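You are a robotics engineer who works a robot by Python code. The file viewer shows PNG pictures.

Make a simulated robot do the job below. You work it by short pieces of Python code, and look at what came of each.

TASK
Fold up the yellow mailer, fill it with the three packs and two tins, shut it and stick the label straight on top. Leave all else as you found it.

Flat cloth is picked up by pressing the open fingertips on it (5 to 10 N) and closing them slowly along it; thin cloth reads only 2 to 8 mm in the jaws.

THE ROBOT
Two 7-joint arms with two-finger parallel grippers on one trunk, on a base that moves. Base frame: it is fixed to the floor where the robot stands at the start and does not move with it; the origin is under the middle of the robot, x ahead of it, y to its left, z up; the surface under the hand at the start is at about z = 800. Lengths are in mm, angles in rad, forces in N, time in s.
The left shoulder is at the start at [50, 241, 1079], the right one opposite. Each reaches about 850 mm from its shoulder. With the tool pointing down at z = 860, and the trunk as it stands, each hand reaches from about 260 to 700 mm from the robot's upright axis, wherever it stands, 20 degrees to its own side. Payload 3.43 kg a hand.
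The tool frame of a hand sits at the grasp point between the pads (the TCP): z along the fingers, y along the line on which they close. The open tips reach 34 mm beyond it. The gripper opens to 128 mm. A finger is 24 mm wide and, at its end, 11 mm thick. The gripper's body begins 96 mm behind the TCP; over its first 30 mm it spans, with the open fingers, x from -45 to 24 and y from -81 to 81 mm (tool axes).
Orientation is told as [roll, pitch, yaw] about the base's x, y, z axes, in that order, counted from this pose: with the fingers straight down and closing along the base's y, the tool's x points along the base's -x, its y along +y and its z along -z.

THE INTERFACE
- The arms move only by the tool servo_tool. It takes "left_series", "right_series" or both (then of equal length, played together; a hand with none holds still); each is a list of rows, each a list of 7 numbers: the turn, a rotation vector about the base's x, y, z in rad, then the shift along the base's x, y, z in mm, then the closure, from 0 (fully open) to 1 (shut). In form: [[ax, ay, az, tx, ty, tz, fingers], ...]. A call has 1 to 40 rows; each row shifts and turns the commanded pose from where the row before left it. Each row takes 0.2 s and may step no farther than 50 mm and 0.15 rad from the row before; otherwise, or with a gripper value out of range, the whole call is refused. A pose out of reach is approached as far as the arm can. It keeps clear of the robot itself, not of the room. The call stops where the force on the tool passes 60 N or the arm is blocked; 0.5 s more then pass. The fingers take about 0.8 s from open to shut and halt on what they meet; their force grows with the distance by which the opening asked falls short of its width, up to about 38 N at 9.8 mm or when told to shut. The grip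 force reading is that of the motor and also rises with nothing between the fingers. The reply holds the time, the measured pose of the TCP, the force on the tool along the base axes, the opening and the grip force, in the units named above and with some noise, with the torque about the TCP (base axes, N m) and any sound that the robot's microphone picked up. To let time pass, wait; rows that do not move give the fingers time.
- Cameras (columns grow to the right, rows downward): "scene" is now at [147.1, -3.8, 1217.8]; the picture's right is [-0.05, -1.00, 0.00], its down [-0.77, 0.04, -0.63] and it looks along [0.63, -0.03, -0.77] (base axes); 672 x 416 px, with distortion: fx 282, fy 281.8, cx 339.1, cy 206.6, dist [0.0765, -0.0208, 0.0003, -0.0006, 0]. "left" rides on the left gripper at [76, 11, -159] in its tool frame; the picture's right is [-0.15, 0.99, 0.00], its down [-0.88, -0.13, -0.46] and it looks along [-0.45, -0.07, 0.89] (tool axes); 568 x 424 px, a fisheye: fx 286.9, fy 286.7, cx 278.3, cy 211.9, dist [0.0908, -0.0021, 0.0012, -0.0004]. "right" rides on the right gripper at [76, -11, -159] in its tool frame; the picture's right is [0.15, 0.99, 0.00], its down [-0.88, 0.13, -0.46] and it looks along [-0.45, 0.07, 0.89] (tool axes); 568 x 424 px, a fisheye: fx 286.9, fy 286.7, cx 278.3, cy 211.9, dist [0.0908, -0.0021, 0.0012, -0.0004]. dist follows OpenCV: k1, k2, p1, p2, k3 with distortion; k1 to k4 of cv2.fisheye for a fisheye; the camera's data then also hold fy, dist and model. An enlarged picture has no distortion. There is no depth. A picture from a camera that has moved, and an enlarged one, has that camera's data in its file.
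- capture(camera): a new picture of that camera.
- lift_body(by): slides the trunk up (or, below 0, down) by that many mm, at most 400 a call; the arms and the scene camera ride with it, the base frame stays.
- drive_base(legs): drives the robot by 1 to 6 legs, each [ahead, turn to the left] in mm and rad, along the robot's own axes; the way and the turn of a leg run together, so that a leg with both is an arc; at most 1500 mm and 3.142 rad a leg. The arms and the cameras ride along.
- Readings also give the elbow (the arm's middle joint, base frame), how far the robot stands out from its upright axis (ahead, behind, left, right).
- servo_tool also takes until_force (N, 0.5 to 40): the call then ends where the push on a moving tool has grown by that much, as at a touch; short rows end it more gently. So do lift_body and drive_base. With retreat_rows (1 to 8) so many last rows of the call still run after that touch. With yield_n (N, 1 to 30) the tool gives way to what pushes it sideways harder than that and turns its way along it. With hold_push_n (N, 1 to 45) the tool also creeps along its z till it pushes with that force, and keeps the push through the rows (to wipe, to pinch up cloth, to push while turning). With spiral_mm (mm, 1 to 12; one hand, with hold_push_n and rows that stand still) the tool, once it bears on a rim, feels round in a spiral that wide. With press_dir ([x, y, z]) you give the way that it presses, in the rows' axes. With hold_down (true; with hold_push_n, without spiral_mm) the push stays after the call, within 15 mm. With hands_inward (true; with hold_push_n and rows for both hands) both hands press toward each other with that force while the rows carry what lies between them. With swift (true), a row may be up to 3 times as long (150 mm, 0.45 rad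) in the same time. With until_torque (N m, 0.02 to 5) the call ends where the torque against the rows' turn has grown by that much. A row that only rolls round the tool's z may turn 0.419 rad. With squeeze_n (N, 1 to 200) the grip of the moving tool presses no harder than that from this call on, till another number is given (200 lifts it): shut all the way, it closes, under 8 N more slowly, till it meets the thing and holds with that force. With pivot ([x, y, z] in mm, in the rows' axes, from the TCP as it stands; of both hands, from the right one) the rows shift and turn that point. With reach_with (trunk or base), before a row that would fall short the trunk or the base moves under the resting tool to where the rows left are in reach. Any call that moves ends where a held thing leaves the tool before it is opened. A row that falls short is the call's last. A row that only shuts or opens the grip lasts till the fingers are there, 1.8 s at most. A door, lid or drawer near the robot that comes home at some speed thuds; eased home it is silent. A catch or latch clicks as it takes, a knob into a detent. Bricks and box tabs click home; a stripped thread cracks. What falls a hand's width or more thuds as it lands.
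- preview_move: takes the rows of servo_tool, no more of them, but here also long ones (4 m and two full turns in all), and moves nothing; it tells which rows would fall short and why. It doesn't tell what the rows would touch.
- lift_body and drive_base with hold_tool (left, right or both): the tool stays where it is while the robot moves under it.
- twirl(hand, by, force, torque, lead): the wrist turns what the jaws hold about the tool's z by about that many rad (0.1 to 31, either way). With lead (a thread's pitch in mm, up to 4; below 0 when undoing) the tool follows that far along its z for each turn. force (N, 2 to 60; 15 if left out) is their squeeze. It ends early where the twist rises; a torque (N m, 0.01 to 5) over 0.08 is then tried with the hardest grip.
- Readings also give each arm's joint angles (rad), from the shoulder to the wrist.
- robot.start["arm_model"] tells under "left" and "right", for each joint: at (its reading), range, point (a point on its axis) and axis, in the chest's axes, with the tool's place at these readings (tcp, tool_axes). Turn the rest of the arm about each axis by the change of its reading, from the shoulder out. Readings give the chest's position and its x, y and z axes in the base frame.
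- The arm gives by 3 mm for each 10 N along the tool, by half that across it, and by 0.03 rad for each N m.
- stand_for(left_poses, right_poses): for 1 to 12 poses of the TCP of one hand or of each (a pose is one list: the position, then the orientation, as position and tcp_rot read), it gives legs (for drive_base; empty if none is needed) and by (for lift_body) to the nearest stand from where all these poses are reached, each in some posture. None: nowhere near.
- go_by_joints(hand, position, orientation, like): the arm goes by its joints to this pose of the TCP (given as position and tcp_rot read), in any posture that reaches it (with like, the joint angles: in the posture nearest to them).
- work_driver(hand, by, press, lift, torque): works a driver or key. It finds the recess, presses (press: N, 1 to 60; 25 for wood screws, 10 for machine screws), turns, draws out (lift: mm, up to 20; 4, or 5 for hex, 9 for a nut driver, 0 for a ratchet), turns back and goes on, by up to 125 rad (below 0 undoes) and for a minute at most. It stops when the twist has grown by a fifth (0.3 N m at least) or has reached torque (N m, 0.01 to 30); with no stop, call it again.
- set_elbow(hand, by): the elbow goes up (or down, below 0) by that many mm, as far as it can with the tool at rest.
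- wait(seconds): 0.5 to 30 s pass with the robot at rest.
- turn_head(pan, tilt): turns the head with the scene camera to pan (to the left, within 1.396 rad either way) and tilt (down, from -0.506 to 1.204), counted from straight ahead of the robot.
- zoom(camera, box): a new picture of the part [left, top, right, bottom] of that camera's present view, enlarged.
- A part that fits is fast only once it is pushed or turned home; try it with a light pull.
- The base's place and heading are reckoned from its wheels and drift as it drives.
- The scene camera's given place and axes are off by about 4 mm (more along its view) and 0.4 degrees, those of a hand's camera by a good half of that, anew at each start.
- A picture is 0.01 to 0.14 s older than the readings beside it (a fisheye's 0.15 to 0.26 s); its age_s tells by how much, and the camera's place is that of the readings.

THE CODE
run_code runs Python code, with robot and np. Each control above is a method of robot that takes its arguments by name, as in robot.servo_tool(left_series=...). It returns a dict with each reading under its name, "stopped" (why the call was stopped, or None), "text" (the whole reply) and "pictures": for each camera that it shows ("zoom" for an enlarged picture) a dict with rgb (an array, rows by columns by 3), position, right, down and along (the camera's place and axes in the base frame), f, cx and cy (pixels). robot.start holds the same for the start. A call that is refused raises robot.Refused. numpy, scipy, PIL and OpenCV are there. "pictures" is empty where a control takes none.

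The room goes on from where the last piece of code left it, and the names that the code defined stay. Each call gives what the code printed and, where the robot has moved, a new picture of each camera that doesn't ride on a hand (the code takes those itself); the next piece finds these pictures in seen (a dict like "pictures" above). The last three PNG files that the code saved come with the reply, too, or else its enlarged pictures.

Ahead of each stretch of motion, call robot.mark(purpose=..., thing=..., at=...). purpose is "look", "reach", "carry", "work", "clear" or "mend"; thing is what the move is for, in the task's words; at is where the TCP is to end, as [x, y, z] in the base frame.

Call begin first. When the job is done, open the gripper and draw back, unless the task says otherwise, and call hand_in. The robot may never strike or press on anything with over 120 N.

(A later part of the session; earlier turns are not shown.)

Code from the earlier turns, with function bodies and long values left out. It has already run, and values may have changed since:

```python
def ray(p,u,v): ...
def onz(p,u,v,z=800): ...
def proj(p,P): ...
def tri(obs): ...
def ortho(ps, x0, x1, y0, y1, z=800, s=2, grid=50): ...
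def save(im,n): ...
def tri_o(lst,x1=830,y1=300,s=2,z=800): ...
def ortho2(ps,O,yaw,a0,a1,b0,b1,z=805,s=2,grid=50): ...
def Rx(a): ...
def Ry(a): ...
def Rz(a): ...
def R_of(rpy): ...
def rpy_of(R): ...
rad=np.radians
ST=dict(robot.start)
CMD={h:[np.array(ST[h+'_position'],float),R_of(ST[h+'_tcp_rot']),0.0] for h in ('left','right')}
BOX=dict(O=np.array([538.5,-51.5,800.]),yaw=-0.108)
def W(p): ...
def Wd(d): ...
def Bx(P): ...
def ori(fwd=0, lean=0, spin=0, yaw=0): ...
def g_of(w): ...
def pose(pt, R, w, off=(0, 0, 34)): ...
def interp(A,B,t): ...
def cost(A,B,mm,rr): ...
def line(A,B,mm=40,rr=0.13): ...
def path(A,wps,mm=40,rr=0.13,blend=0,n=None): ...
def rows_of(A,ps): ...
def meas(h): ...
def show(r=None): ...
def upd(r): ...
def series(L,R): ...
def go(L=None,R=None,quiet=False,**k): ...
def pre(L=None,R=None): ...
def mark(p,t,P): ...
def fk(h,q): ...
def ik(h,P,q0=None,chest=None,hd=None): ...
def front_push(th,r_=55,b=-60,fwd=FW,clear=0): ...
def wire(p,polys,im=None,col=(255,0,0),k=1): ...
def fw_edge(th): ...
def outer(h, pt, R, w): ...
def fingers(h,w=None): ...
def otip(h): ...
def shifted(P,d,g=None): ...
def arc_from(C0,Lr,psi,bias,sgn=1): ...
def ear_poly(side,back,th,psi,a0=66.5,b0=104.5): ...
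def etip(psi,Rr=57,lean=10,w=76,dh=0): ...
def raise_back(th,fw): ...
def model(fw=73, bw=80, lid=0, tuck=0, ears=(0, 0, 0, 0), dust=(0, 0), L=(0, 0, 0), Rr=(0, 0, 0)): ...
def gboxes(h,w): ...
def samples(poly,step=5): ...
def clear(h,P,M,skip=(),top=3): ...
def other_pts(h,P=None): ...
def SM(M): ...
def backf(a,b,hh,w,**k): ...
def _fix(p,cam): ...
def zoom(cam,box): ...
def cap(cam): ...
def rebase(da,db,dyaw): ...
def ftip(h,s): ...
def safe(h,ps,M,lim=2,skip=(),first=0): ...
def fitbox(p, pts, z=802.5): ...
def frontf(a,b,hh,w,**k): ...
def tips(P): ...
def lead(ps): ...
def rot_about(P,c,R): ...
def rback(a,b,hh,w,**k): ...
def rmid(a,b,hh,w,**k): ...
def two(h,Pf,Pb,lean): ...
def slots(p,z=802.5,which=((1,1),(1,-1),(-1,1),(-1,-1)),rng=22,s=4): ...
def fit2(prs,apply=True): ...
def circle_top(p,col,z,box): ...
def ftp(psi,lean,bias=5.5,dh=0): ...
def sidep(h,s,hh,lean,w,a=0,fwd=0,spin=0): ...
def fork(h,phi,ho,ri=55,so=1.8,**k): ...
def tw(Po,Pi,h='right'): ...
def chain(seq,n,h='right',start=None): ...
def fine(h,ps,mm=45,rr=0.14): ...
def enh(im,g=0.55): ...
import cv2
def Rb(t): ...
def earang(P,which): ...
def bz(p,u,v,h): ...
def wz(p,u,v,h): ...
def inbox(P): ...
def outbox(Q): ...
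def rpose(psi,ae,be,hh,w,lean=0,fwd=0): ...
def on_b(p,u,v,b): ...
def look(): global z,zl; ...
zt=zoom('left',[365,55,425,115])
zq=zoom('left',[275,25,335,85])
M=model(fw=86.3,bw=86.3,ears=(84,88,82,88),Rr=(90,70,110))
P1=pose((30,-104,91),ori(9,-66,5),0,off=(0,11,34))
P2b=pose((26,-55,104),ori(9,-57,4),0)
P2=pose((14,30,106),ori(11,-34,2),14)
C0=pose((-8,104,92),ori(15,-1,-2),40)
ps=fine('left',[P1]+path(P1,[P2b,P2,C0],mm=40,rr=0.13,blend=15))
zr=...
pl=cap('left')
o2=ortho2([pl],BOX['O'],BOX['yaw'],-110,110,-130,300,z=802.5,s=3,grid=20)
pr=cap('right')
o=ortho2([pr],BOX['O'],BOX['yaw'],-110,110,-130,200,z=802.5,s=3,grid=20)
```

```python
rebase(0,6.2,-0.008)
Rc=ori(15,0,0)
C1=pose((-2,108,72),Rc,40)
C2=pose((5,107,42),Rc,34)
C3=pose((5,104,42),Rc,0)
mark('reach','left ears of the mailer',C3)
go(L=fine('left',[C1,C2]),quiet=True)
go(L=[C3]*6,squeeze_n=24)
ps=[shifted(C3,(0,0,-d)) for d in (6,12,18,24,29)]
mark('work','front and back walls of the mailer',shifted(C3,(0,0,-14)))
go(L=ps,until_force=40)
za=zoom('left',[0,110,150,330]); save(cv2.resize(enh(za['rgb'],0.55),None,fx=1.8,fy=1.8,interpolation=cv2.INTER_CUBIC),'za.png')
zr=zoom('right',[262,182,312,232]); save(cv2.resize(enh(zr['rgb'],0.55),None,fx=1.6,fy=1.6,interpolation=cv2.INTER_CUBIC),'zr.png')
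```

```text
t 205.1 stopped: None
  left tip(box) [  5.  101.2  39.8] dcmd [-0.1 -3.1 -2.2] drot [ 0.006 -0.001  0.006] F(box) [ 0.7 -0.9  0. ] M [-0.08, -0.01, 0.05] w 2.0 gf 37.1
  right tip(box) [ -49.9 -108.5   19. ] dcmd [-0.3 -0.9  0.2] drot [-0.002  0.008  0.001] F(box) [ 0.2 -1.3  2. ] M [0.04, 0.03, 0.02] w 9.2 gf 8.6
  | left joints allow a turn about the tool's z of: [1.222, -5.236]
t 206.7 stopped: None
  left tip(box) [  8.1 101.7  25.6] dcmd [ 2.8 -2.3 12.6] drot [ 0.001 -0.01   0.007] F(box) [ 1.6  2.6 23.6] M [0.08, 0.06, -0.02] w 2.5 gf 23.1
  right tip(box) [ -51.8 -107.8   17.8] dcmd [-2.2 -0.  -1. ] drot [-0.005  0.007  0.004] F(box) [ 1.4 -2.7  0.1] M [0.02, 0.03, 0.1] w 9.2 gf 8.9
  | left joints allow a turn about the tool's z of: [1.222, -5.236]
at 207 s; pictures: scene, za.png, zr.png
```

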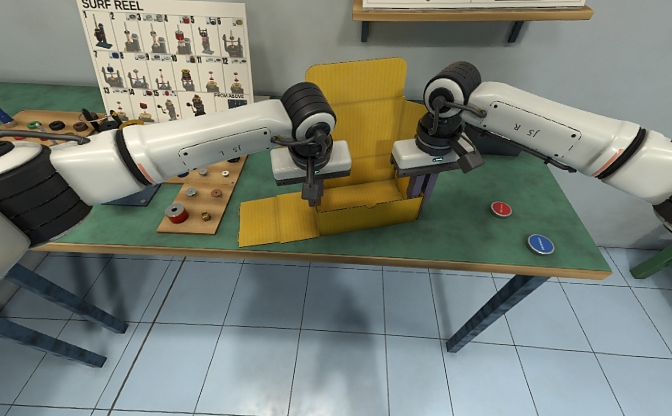

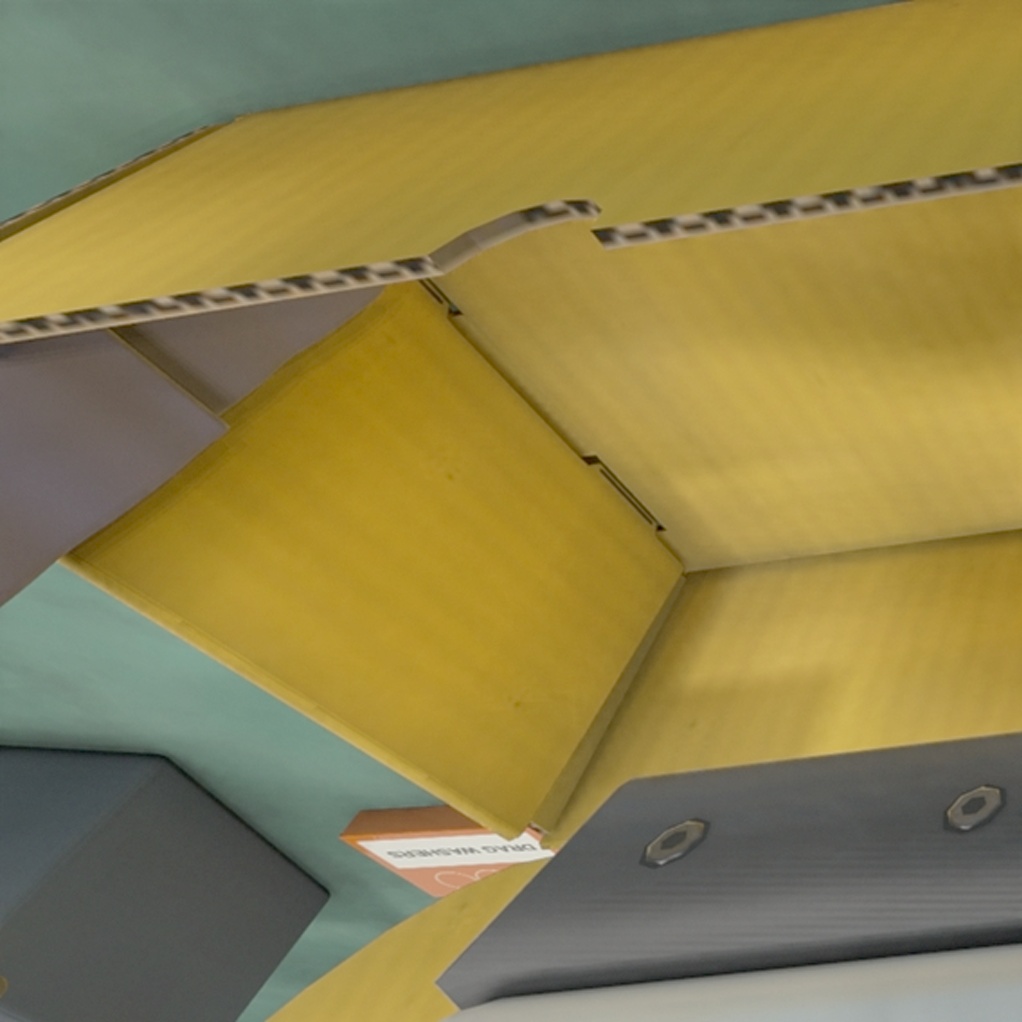

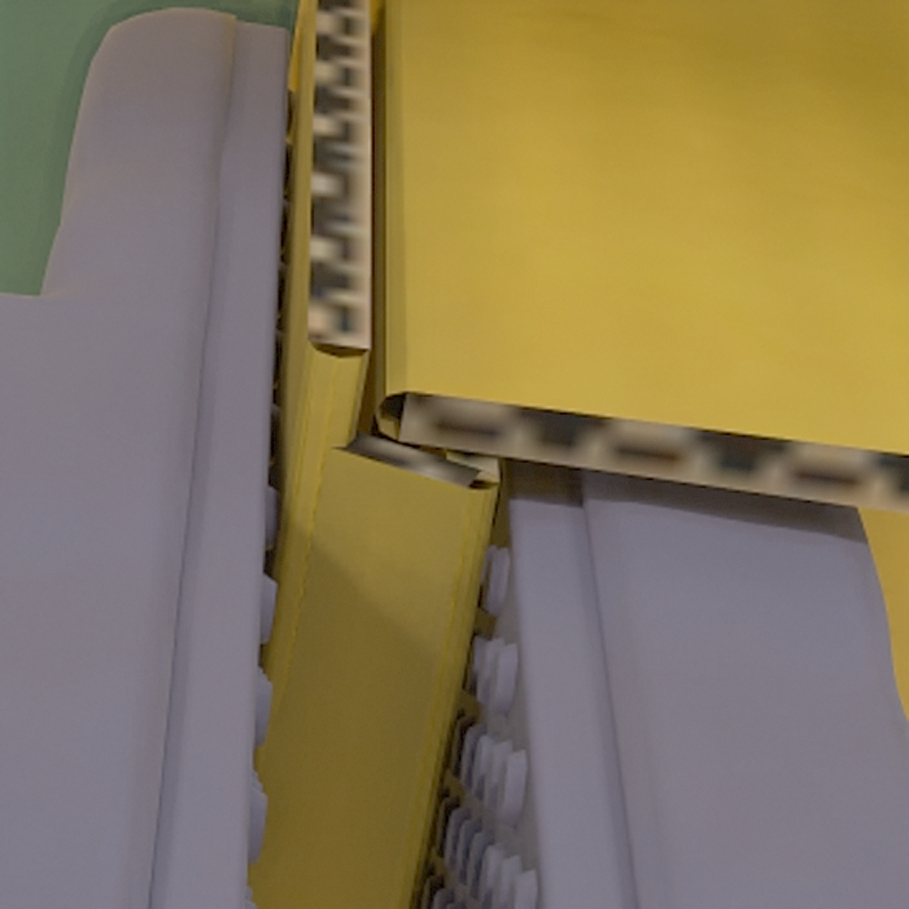

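```python
Pr=(CMD['right'][0],CMD['right'][1],g_of(9.8))
A=CMD['left']
psL=[A,A]+[shifted(A,d) for d in ((-2,0,-3),(-4,0,-6),(-5,0,-9))]
mark('work','back wall of the mailer',psL[-1])
go(L=psL,R=[Pr]*5,until_force=20)
za=zoom('left',[0,110,150,330]); save(cv2.resize(enh(za['rgb'],0.55),None,fx=1.8,fy=1.8,interpolation=cv2.INTER_CUBIC),'za.png')
zr=zoom('right',[262,182,312,232]); save(cv2.resize(enh(zr['rgb'],0.55),None,fx=1.6,fy=1.6,interpolation=cv2.INTER_CUBIC),'zr.png')
```

```text
t 208.2 stopped: None
  left tip(box) [  4.2 102.1  17.2] dcmd [ 3.7 -1.9 13.1] drot [-0.    -0.014  0.006] F(box) [ 3.6  0.3 23.6] M [0.12, -0.02, -0.02] w 3.0 gf 23.2
  right tip(box) [ -50.9 -106.7   19.6] dcmd [-1.5  0.9  0.8] drot [-0.001  0.005  0.007] F(box) [-0.8 -2.   0.5] M [0.03, -0.05, 0.05] w 11.6 gf 1.4
  | left joints allow a turn about the tool's z of: [1.222, -5.236]
  | right joints allow a turn about the tool's z of: [5.585, -0.524]
at 208 s; pictures: scene, za.png, zr.png
```

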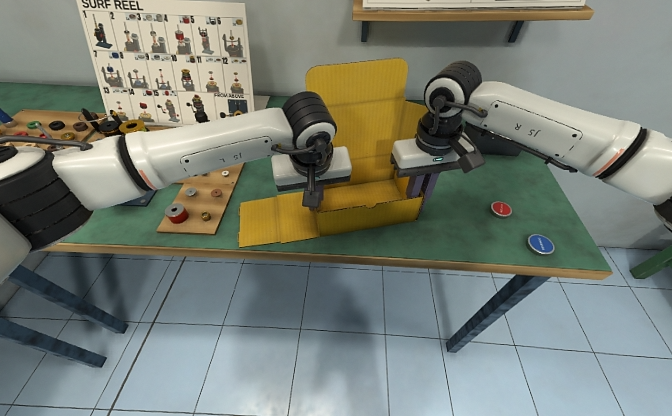

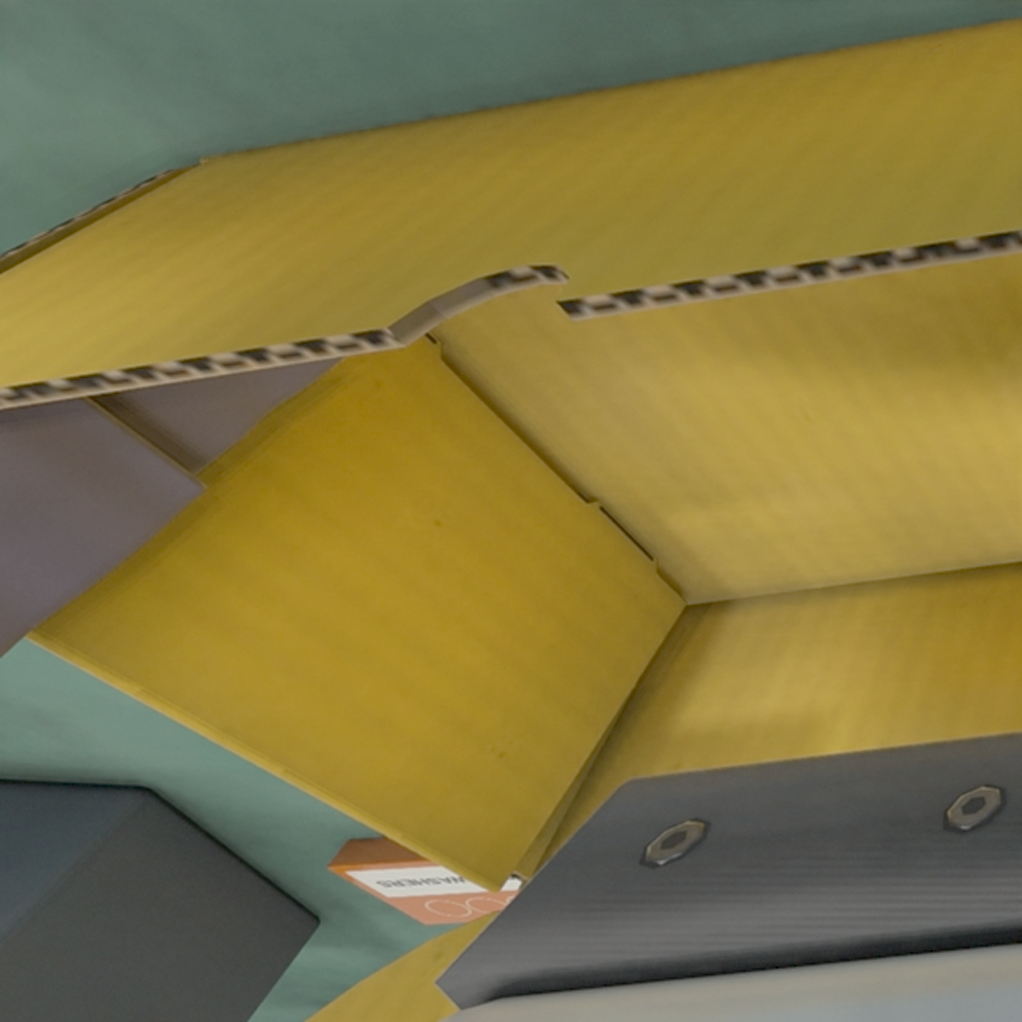

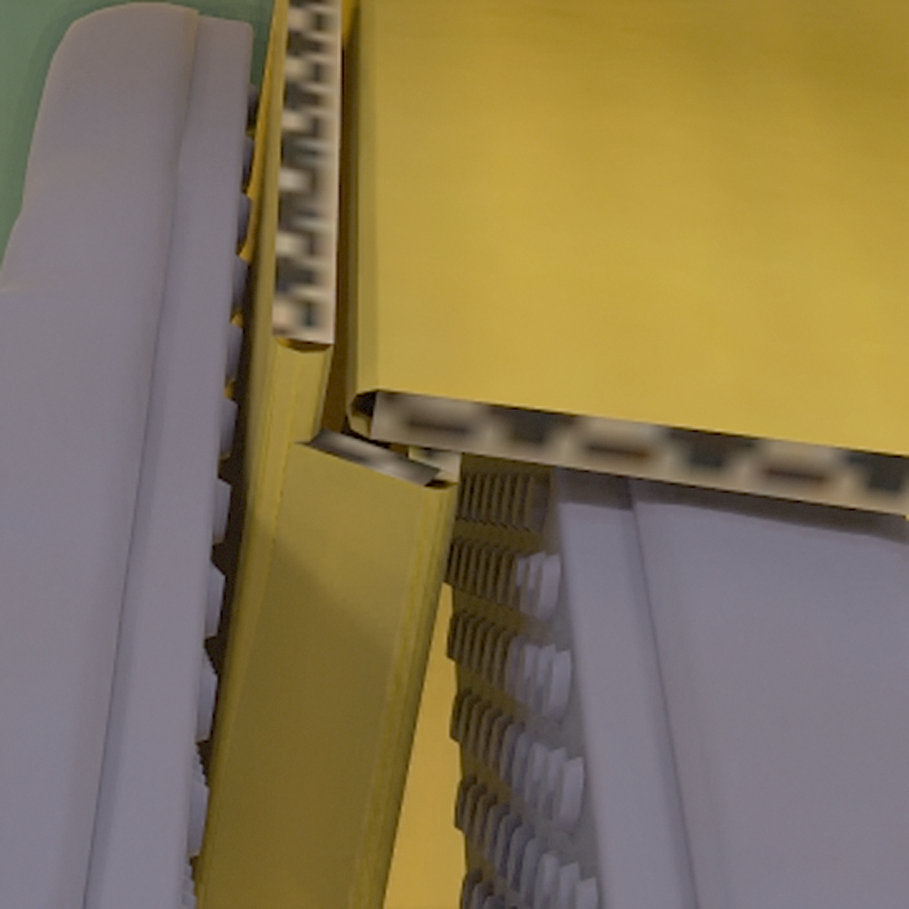

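```python
z=zoom('right',[440,180,568,330]); save(cv2.resize(enh(z['rgb'],0.55),None,fx=1.8,fy=1.8,interpolation=cv2.INTER_CUBIC),'z.png')
print(Bx(z['position']))
zl=zoom('left',[235,110,325,290]); save(cv2.resize(enh(zl['rgb'],0.55),None,fx=1.8,fy=1.8,interpolation=cv2.INTER_CUBIC),'zl.png')
Mx=model(fw=92.7,bw=87,ears=(90,90,90,90),Rr=(90,70,110))
save(wire(dict(z,rgb=enh(z['rgb'],0.55)),[Mx['fe1'],Mx['be1']],k=2),'z2.png')
```

```text
[-129.45129175 -118.47297206  211.400005  ]
at 208 s; pictures: z.png, zl.png, z2.png
```

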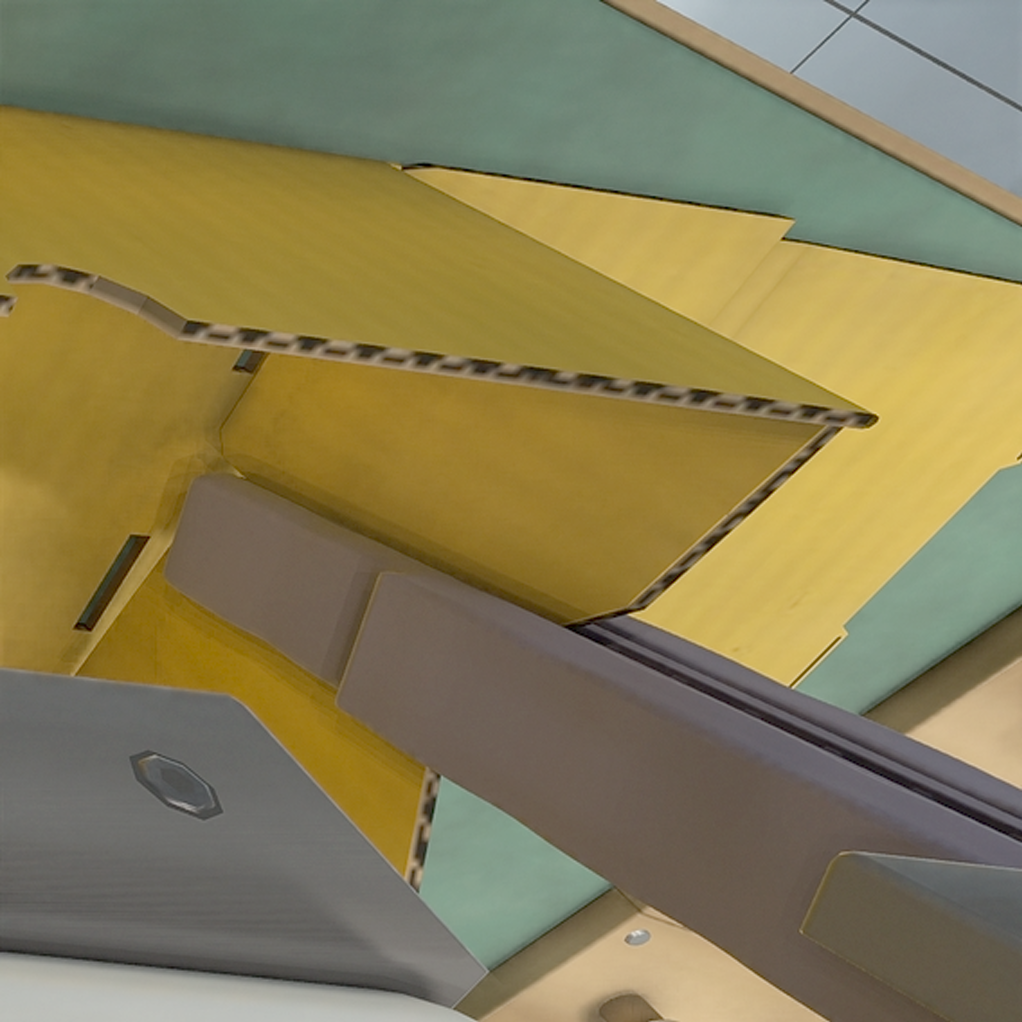

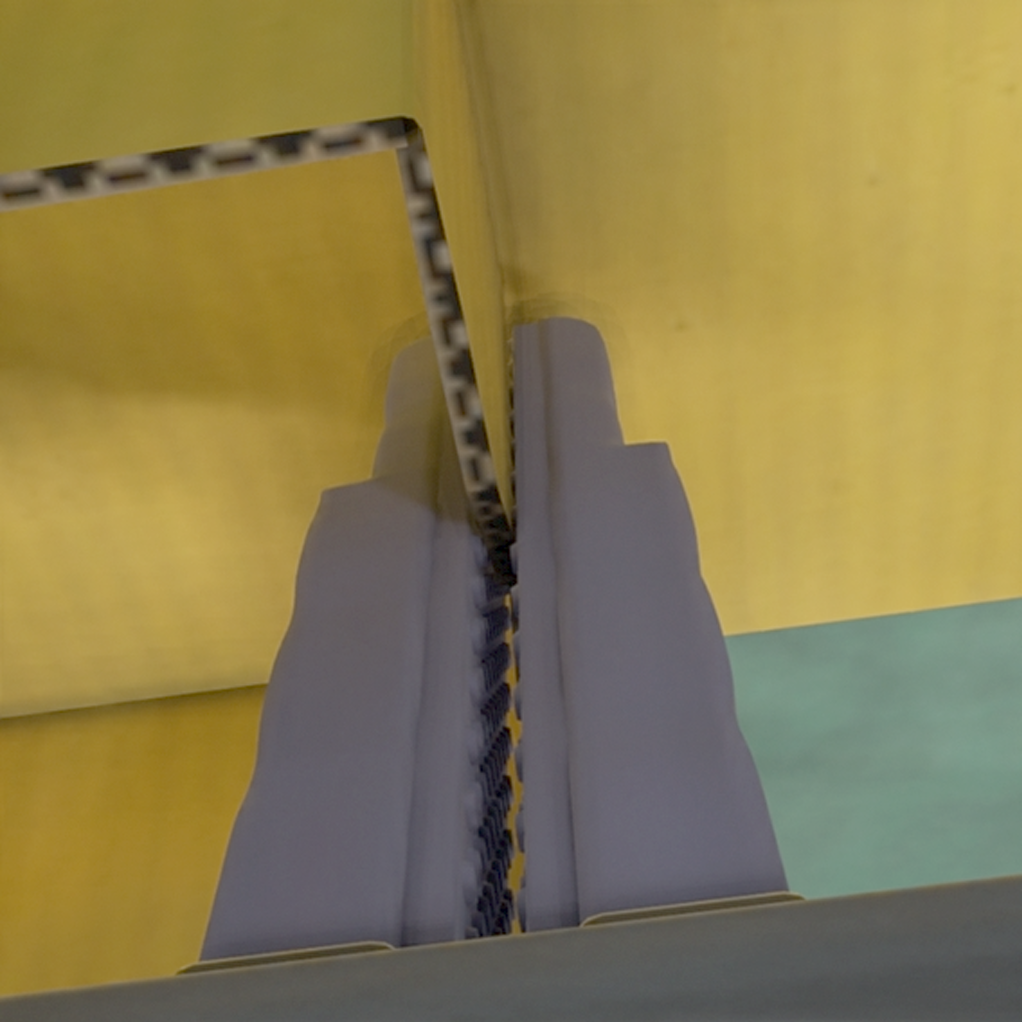

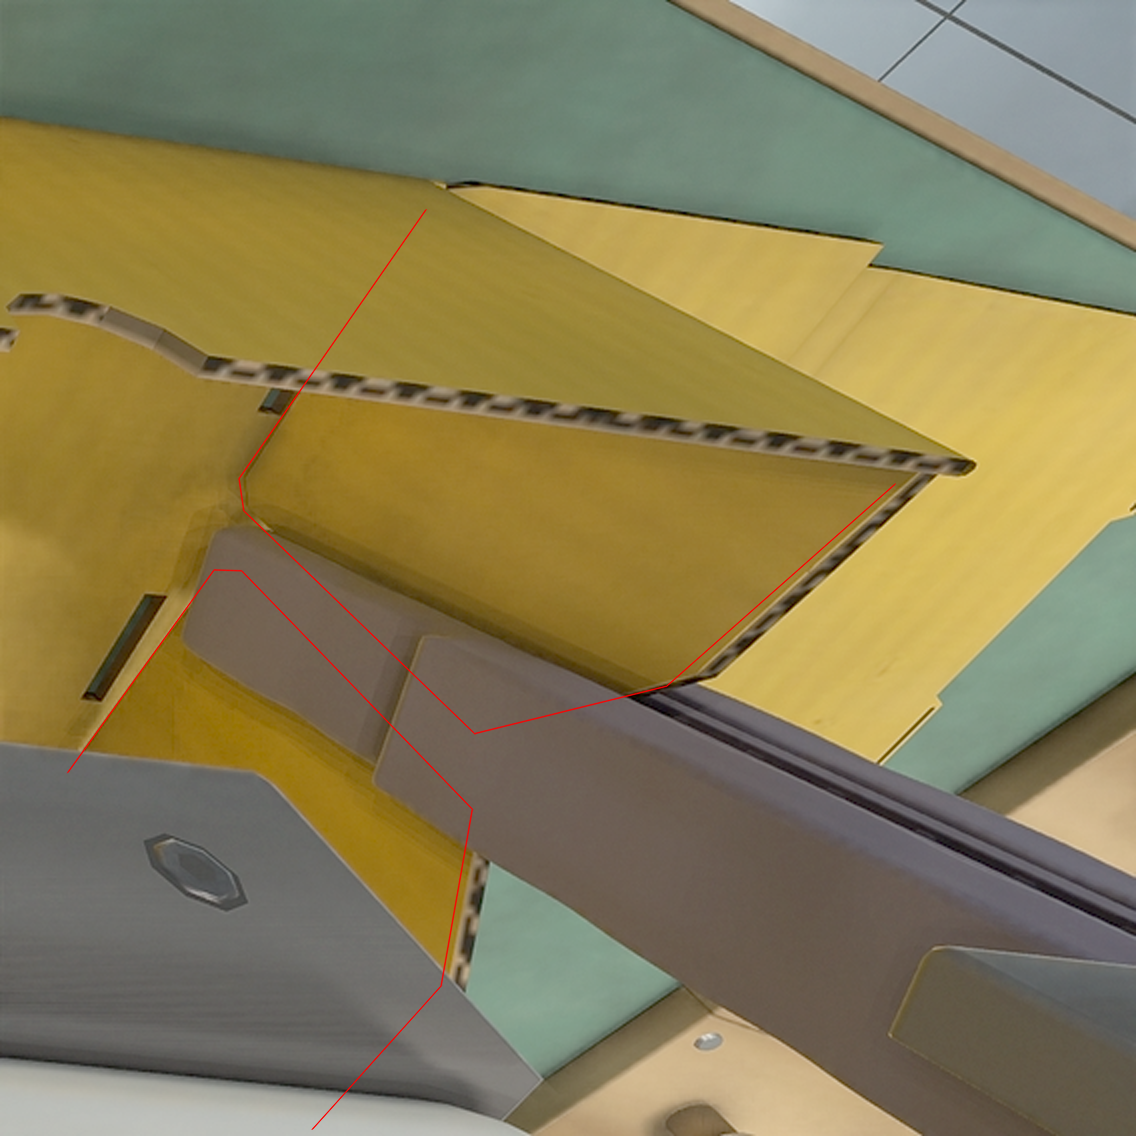

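```python
k=1.8
print('ear top at hinge',bz(zl,412/k,150/k,76),' mid',bz(zl,447/k,330/k,76),' kink',bz(zl,480/k,480/k,75))
print('front wall top',bz(zl,20/k,192/k,78),bz(zl,390/k,135/k,78))
m=meas('left'); R=Rz(-BOX['yaw'])@m[1]; print(R.round(3), Bx(m[0]).round(1))
for nm,off in (('outer pad tip front',(12,1.5,34)),('inner pad tip front',(12,-1.5,34)),('outer pad base front',(12,1.5,-88))):
    print(nm,(np.array(proj(zl,m[0]+m[1]@np.array(off)))*k).round())
pl=cap('left'); o2=ortho2([pl],BOX['O'],BOX['yaw'],-110,110,-130,300,z=802.5,s=3,grid=20); save(o2,'o2.png')
```

```text
ear top at hinge [-66.2 103.1  76. ]  mid [-50.7 103.2  76. ]  kink [-34.6 103.5  75. ]
front wall top [-68.3  75.3  78. ] [-68.6 102.   78. ]
[[-0.962 -0.006  0.273]
 [-0.006  1.    -0.   ]
 [-0.273 -0.002 -0.962]] [ -5.1 102.1  49.9]
outer pad tip front [[497. 339.]]
inner pad tip front [[473. 343.]]
outer pad base front [[ 494. 1023.]]
at 208 s; pictures: o2.png
```

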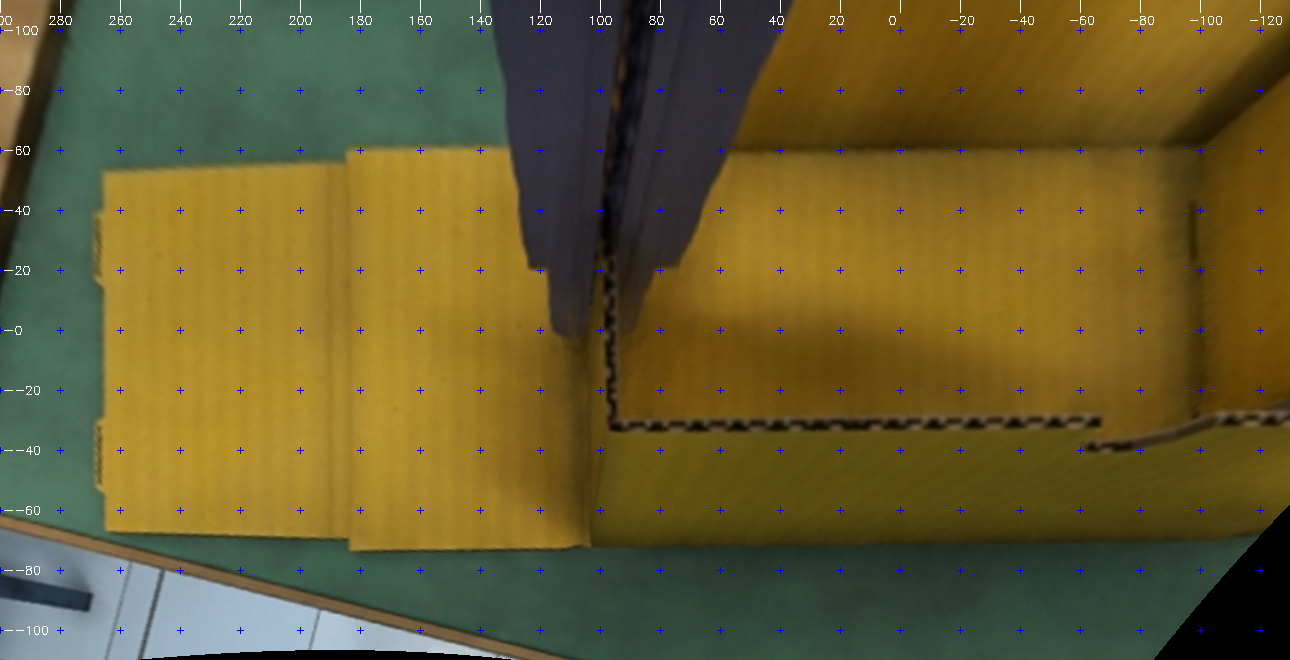

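```python
rebase(-5,-0.5,0.009)
za=zoom('left',[45,275,95,325])
im=cv2.resize(enh(za['rgb'],0.55),None,fx=1.6,fy=1.6,interpolation=cv2.INTER_CUBIC); save(im,'za.png')
for nm,p in (('inner top corner',(61,-99.3,81.5)),('wall90',(64.75,-102.75,76.5)),('wall88',(67.4,-102.75,76.5)),('wall86',(70,-102.75,76.5))):
    print(nm,(np.array(proj(za,W(p)))*1.6).round())
print(tips(meas('right')))
```

```text
inner top corner [[278. 615.]]
wall90 [[320. 573.]]
wall88 [[348. 590.]]
wall86 [[376. 606.]]
[[-47.0, -111.0, 20.0], [-47.0, -101.0, 20.0]]
at 208 s; pictures: za.png
```

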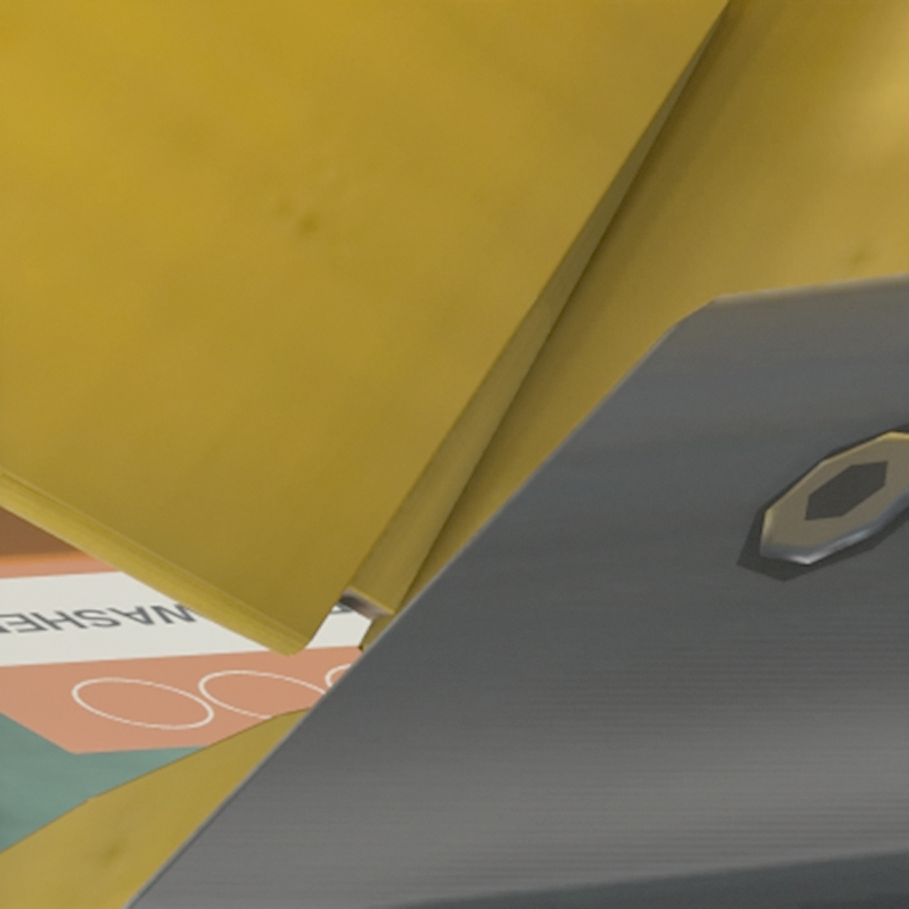

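```python
m=meas('right'); tp=Bx(m[0]+m[1]@np.array([0,0,34.])); print(tp,(Rz(-BOX['yaw'])@m[1]).round(3))
Rq=ori(0,-0.7,0)
U1=pose((tp[0]+1,tp[1]-0.3,38),Rq,10.5)
U2=pose((tp[0]+2,tp[1]-0.3,56),Rq,10.5)
U3=pose((tp[0]+2,tp[1]-0.3,56),Rq,0)
mark('reach','right inner wall of the mailer',U3)
go(R=[U1,U2],quiet=True)
go(R=[U3]*5,squeeze_n=22)
zr=zoom('right',[240,150,330,240]); save(cv2.resize(enh(zr['rgb'],0.55),None,fx=1.6,fy=1.6,interpolation=cv2.INTER_CUBIC),'zr.png')
za=zoom('left',[40,160,130,270]); save(cv2.resize(enh(za['rgb'],0.55),None,fx=1.8,fy=1.8,interpolation=cv2.INTER_CUBIC),'za.png')
```

```text
[ -46.89060728 -105.81820749   19.60017   ] [[-1.     0.007  0.003]
 [ 0.007  1.     0.001]
 [-0.003  0.001 -1.   ]]
t 211.6 stopped: None
  left tip(box) [  8.5 101.3   9.3] dcmd [ 2.3 -3.1  5.3] drot [-0.001 -0.007  0.004] F(box) [ 0.9  0.1 12.1] M [-0.06, -0.07, -0.08] w 2.4 gf 21.5
  right tip(box) [ -46.  -108.    58.1] dcmd [-0.9 -1.8  2.1] drot [-0.003  0.004 -0.005] F(box) [ 0.8 -4.3  1.1] M [0.09, 0.0, -0.3] w 8.0 gf 22.0
  | right joints allow a turn about the tool's z of: [5.585, -0.524]
at 212 s; pictures: scene, zr.png, za.png
```

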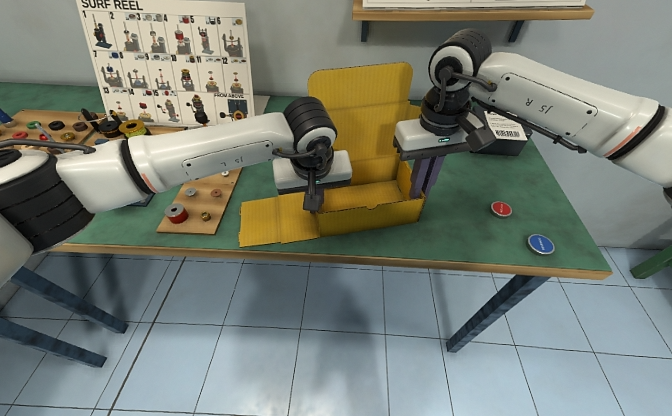

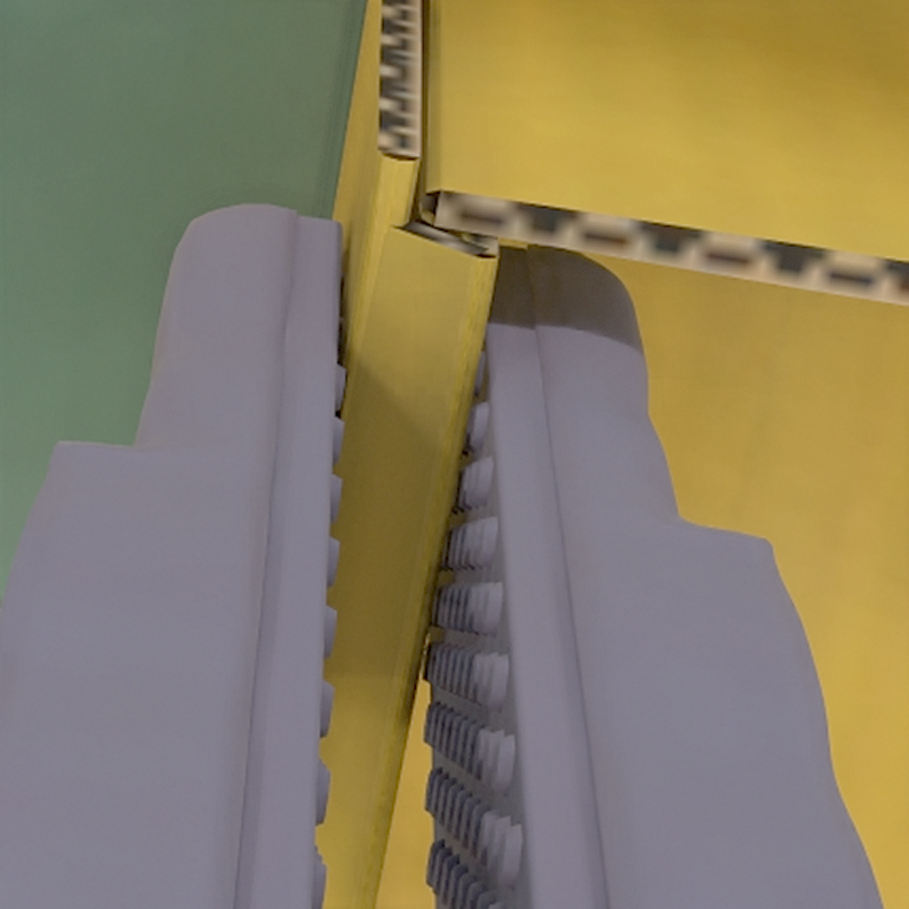

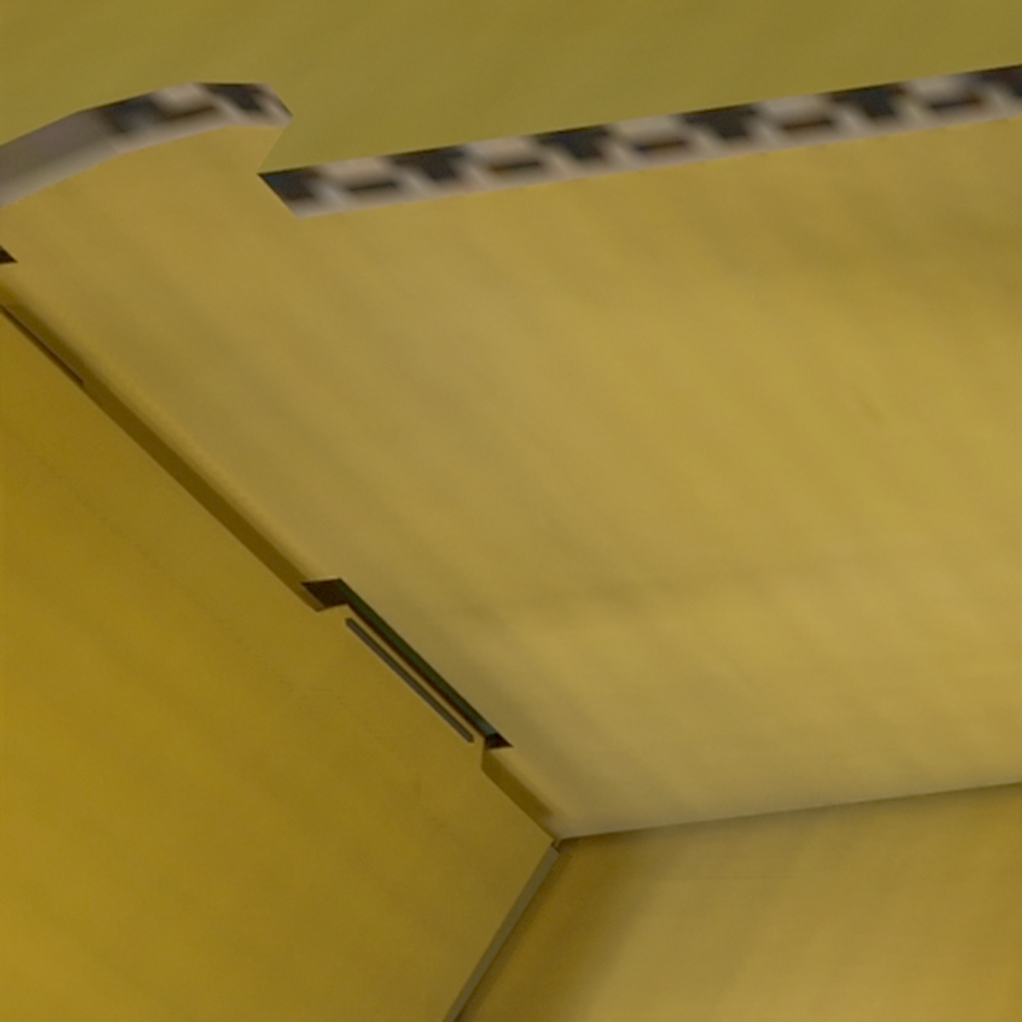

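```python
ps=[shifted(CMD['right'],(0,0,-d)) for d in (5,10,15,20,25,29)]
mark('work','right inner wall of the mailer',shifted(CMD['right'],(0,0,-12)))
go(R=ps,until_force=40)
zr=zoom('right',[240,150,330,240]); save(cv2.resize(enh(zr['rgb'],0.55),None,fx=1.6,fy=1.6,interpolation=cv2.INTER_CUBIC),'zr.png')
za=zoom('left',[20,160,130,320]); save(cv2.resize(enh(za['rgb'],0.55),None,fx=1.8,fy=1.8,interpolation=cv2.INTER_CUBIC),'za.png')
```

```text
t 213.5 stopped: None
  left tip(box) [  6.6 100.8   9. ] dcmd [ 0.5 -3.8  5. ] drot [ 0.003 -0.006  0.006] F(box) [ 3.1 -0.4 10. ] M [-0.03, 0.07, -0.02] w 2.4 gf 21.8
  right tip(box) [ -43.  -108.4   39.7] dcmd [ 1.7 -2.4 12.7] drot [ 0.004 -0.004 -0.006] F(box) [ 1.7 -5.1 23.9] M [0.12, 0.03, -0.16] w 8.4 gf 21.0
  | right joints allow a turn about the tool's z of: [5.585, -0.524]
at 214 s; pictures: scene, zr.png, za.png
```

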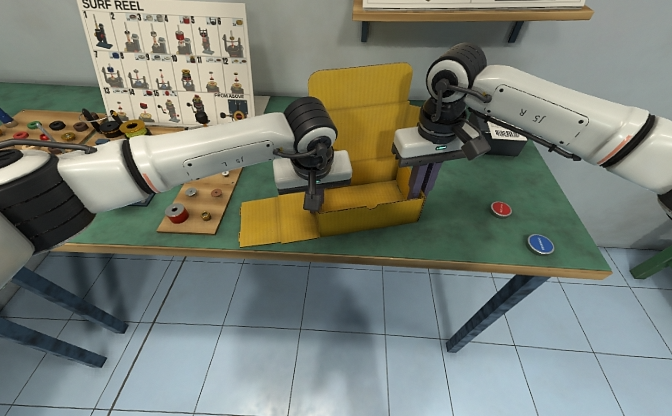

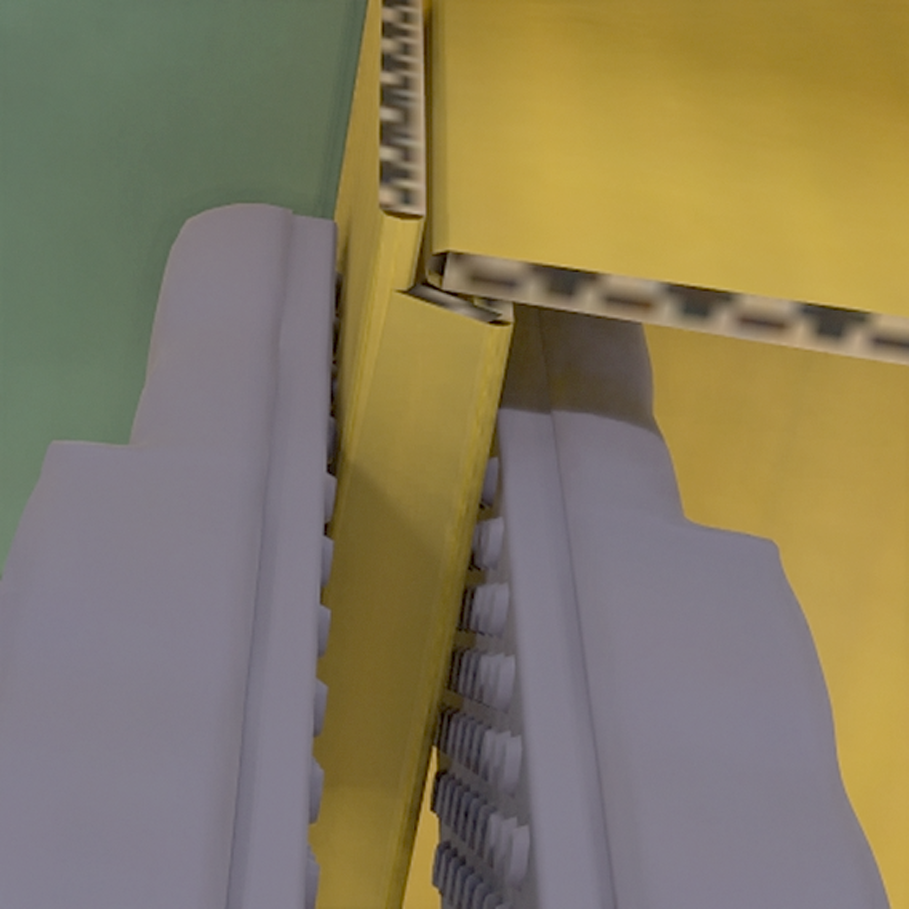

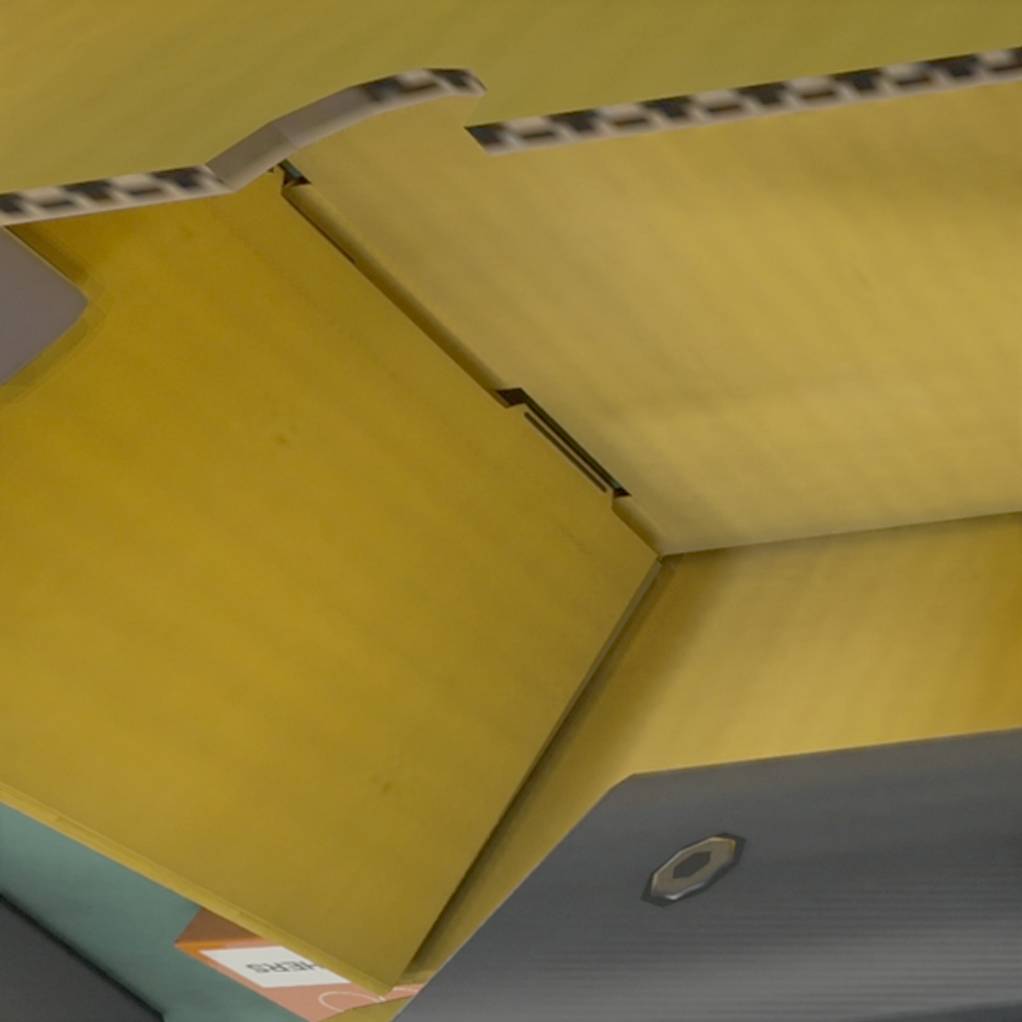

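```python
m=meas('right'); tp=Bx(m[0]+m[1]@np.array([0,0,34.])); print(tp)
bc=-105.7
def toe(a,h,lean): 
    return pose((a,bc+np.tan(rad(lean))*(48-h),h),ori(0,lean,0),0)
ps=[toe(-46,22,-1.5),toe(-48,15,-3),toe(-49,10,-4.5),toe(-49,7,-4.5)]
mark('work','right inner wall of the mailer',toe(-48,17,-3))
go(R=ps,until_force=25,squeeze_n=20)
zr=zoom('right',[240,150,330,240]); save(cv2.resize(enh(zr['rgb'],0.55),None,fx=1.6,fy=1.6,interpolation=cv2.INTER_CUBIC),'zr.png')
za=zoom('left',[20,160,130,320]); save(cv2.resize(enh(za['rgb'],0.55),None,fx=1.8,fy=1.8,interpolation=cv2.INTER_CUBIC),'za.png')
```

```text
[ -43.03750169 -108.41645772   39.70164898]
t 215.0 stopped: stopped in row 4 (right hand): the force on the tool changed by as much as was asked; the commanded pose now lies on the row's line, as far along as the tool got
  left tip(box) [  9.4 101.6   9.7] dcmd [ 3.3 -2.7  5.7] drot [-0.005 -0.007  0.006] F(box) [0.  0.9 2.7] M [-0.1, 0.14, -0.05] w 2.4 gf 21.2
  right tip(box) [ -40.8 -108.1   38.6] dcmd [0. 0. 0.] drot [0. 0. 0.] F(box) [-0.  -1.7  3. ] M [0.66, 0.01, -0.08] w 8.7 gf 16.6
  | right joints allow a turn about the tool's z of: [5.585, -0.524]
  | stopped in row 4 (right hand): the force on the tool changed by as much as was asked; the commanded pose now lies on the row's line, as far along as the tool got
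at 215 s; pictures: scene, zr.png, za.png
```

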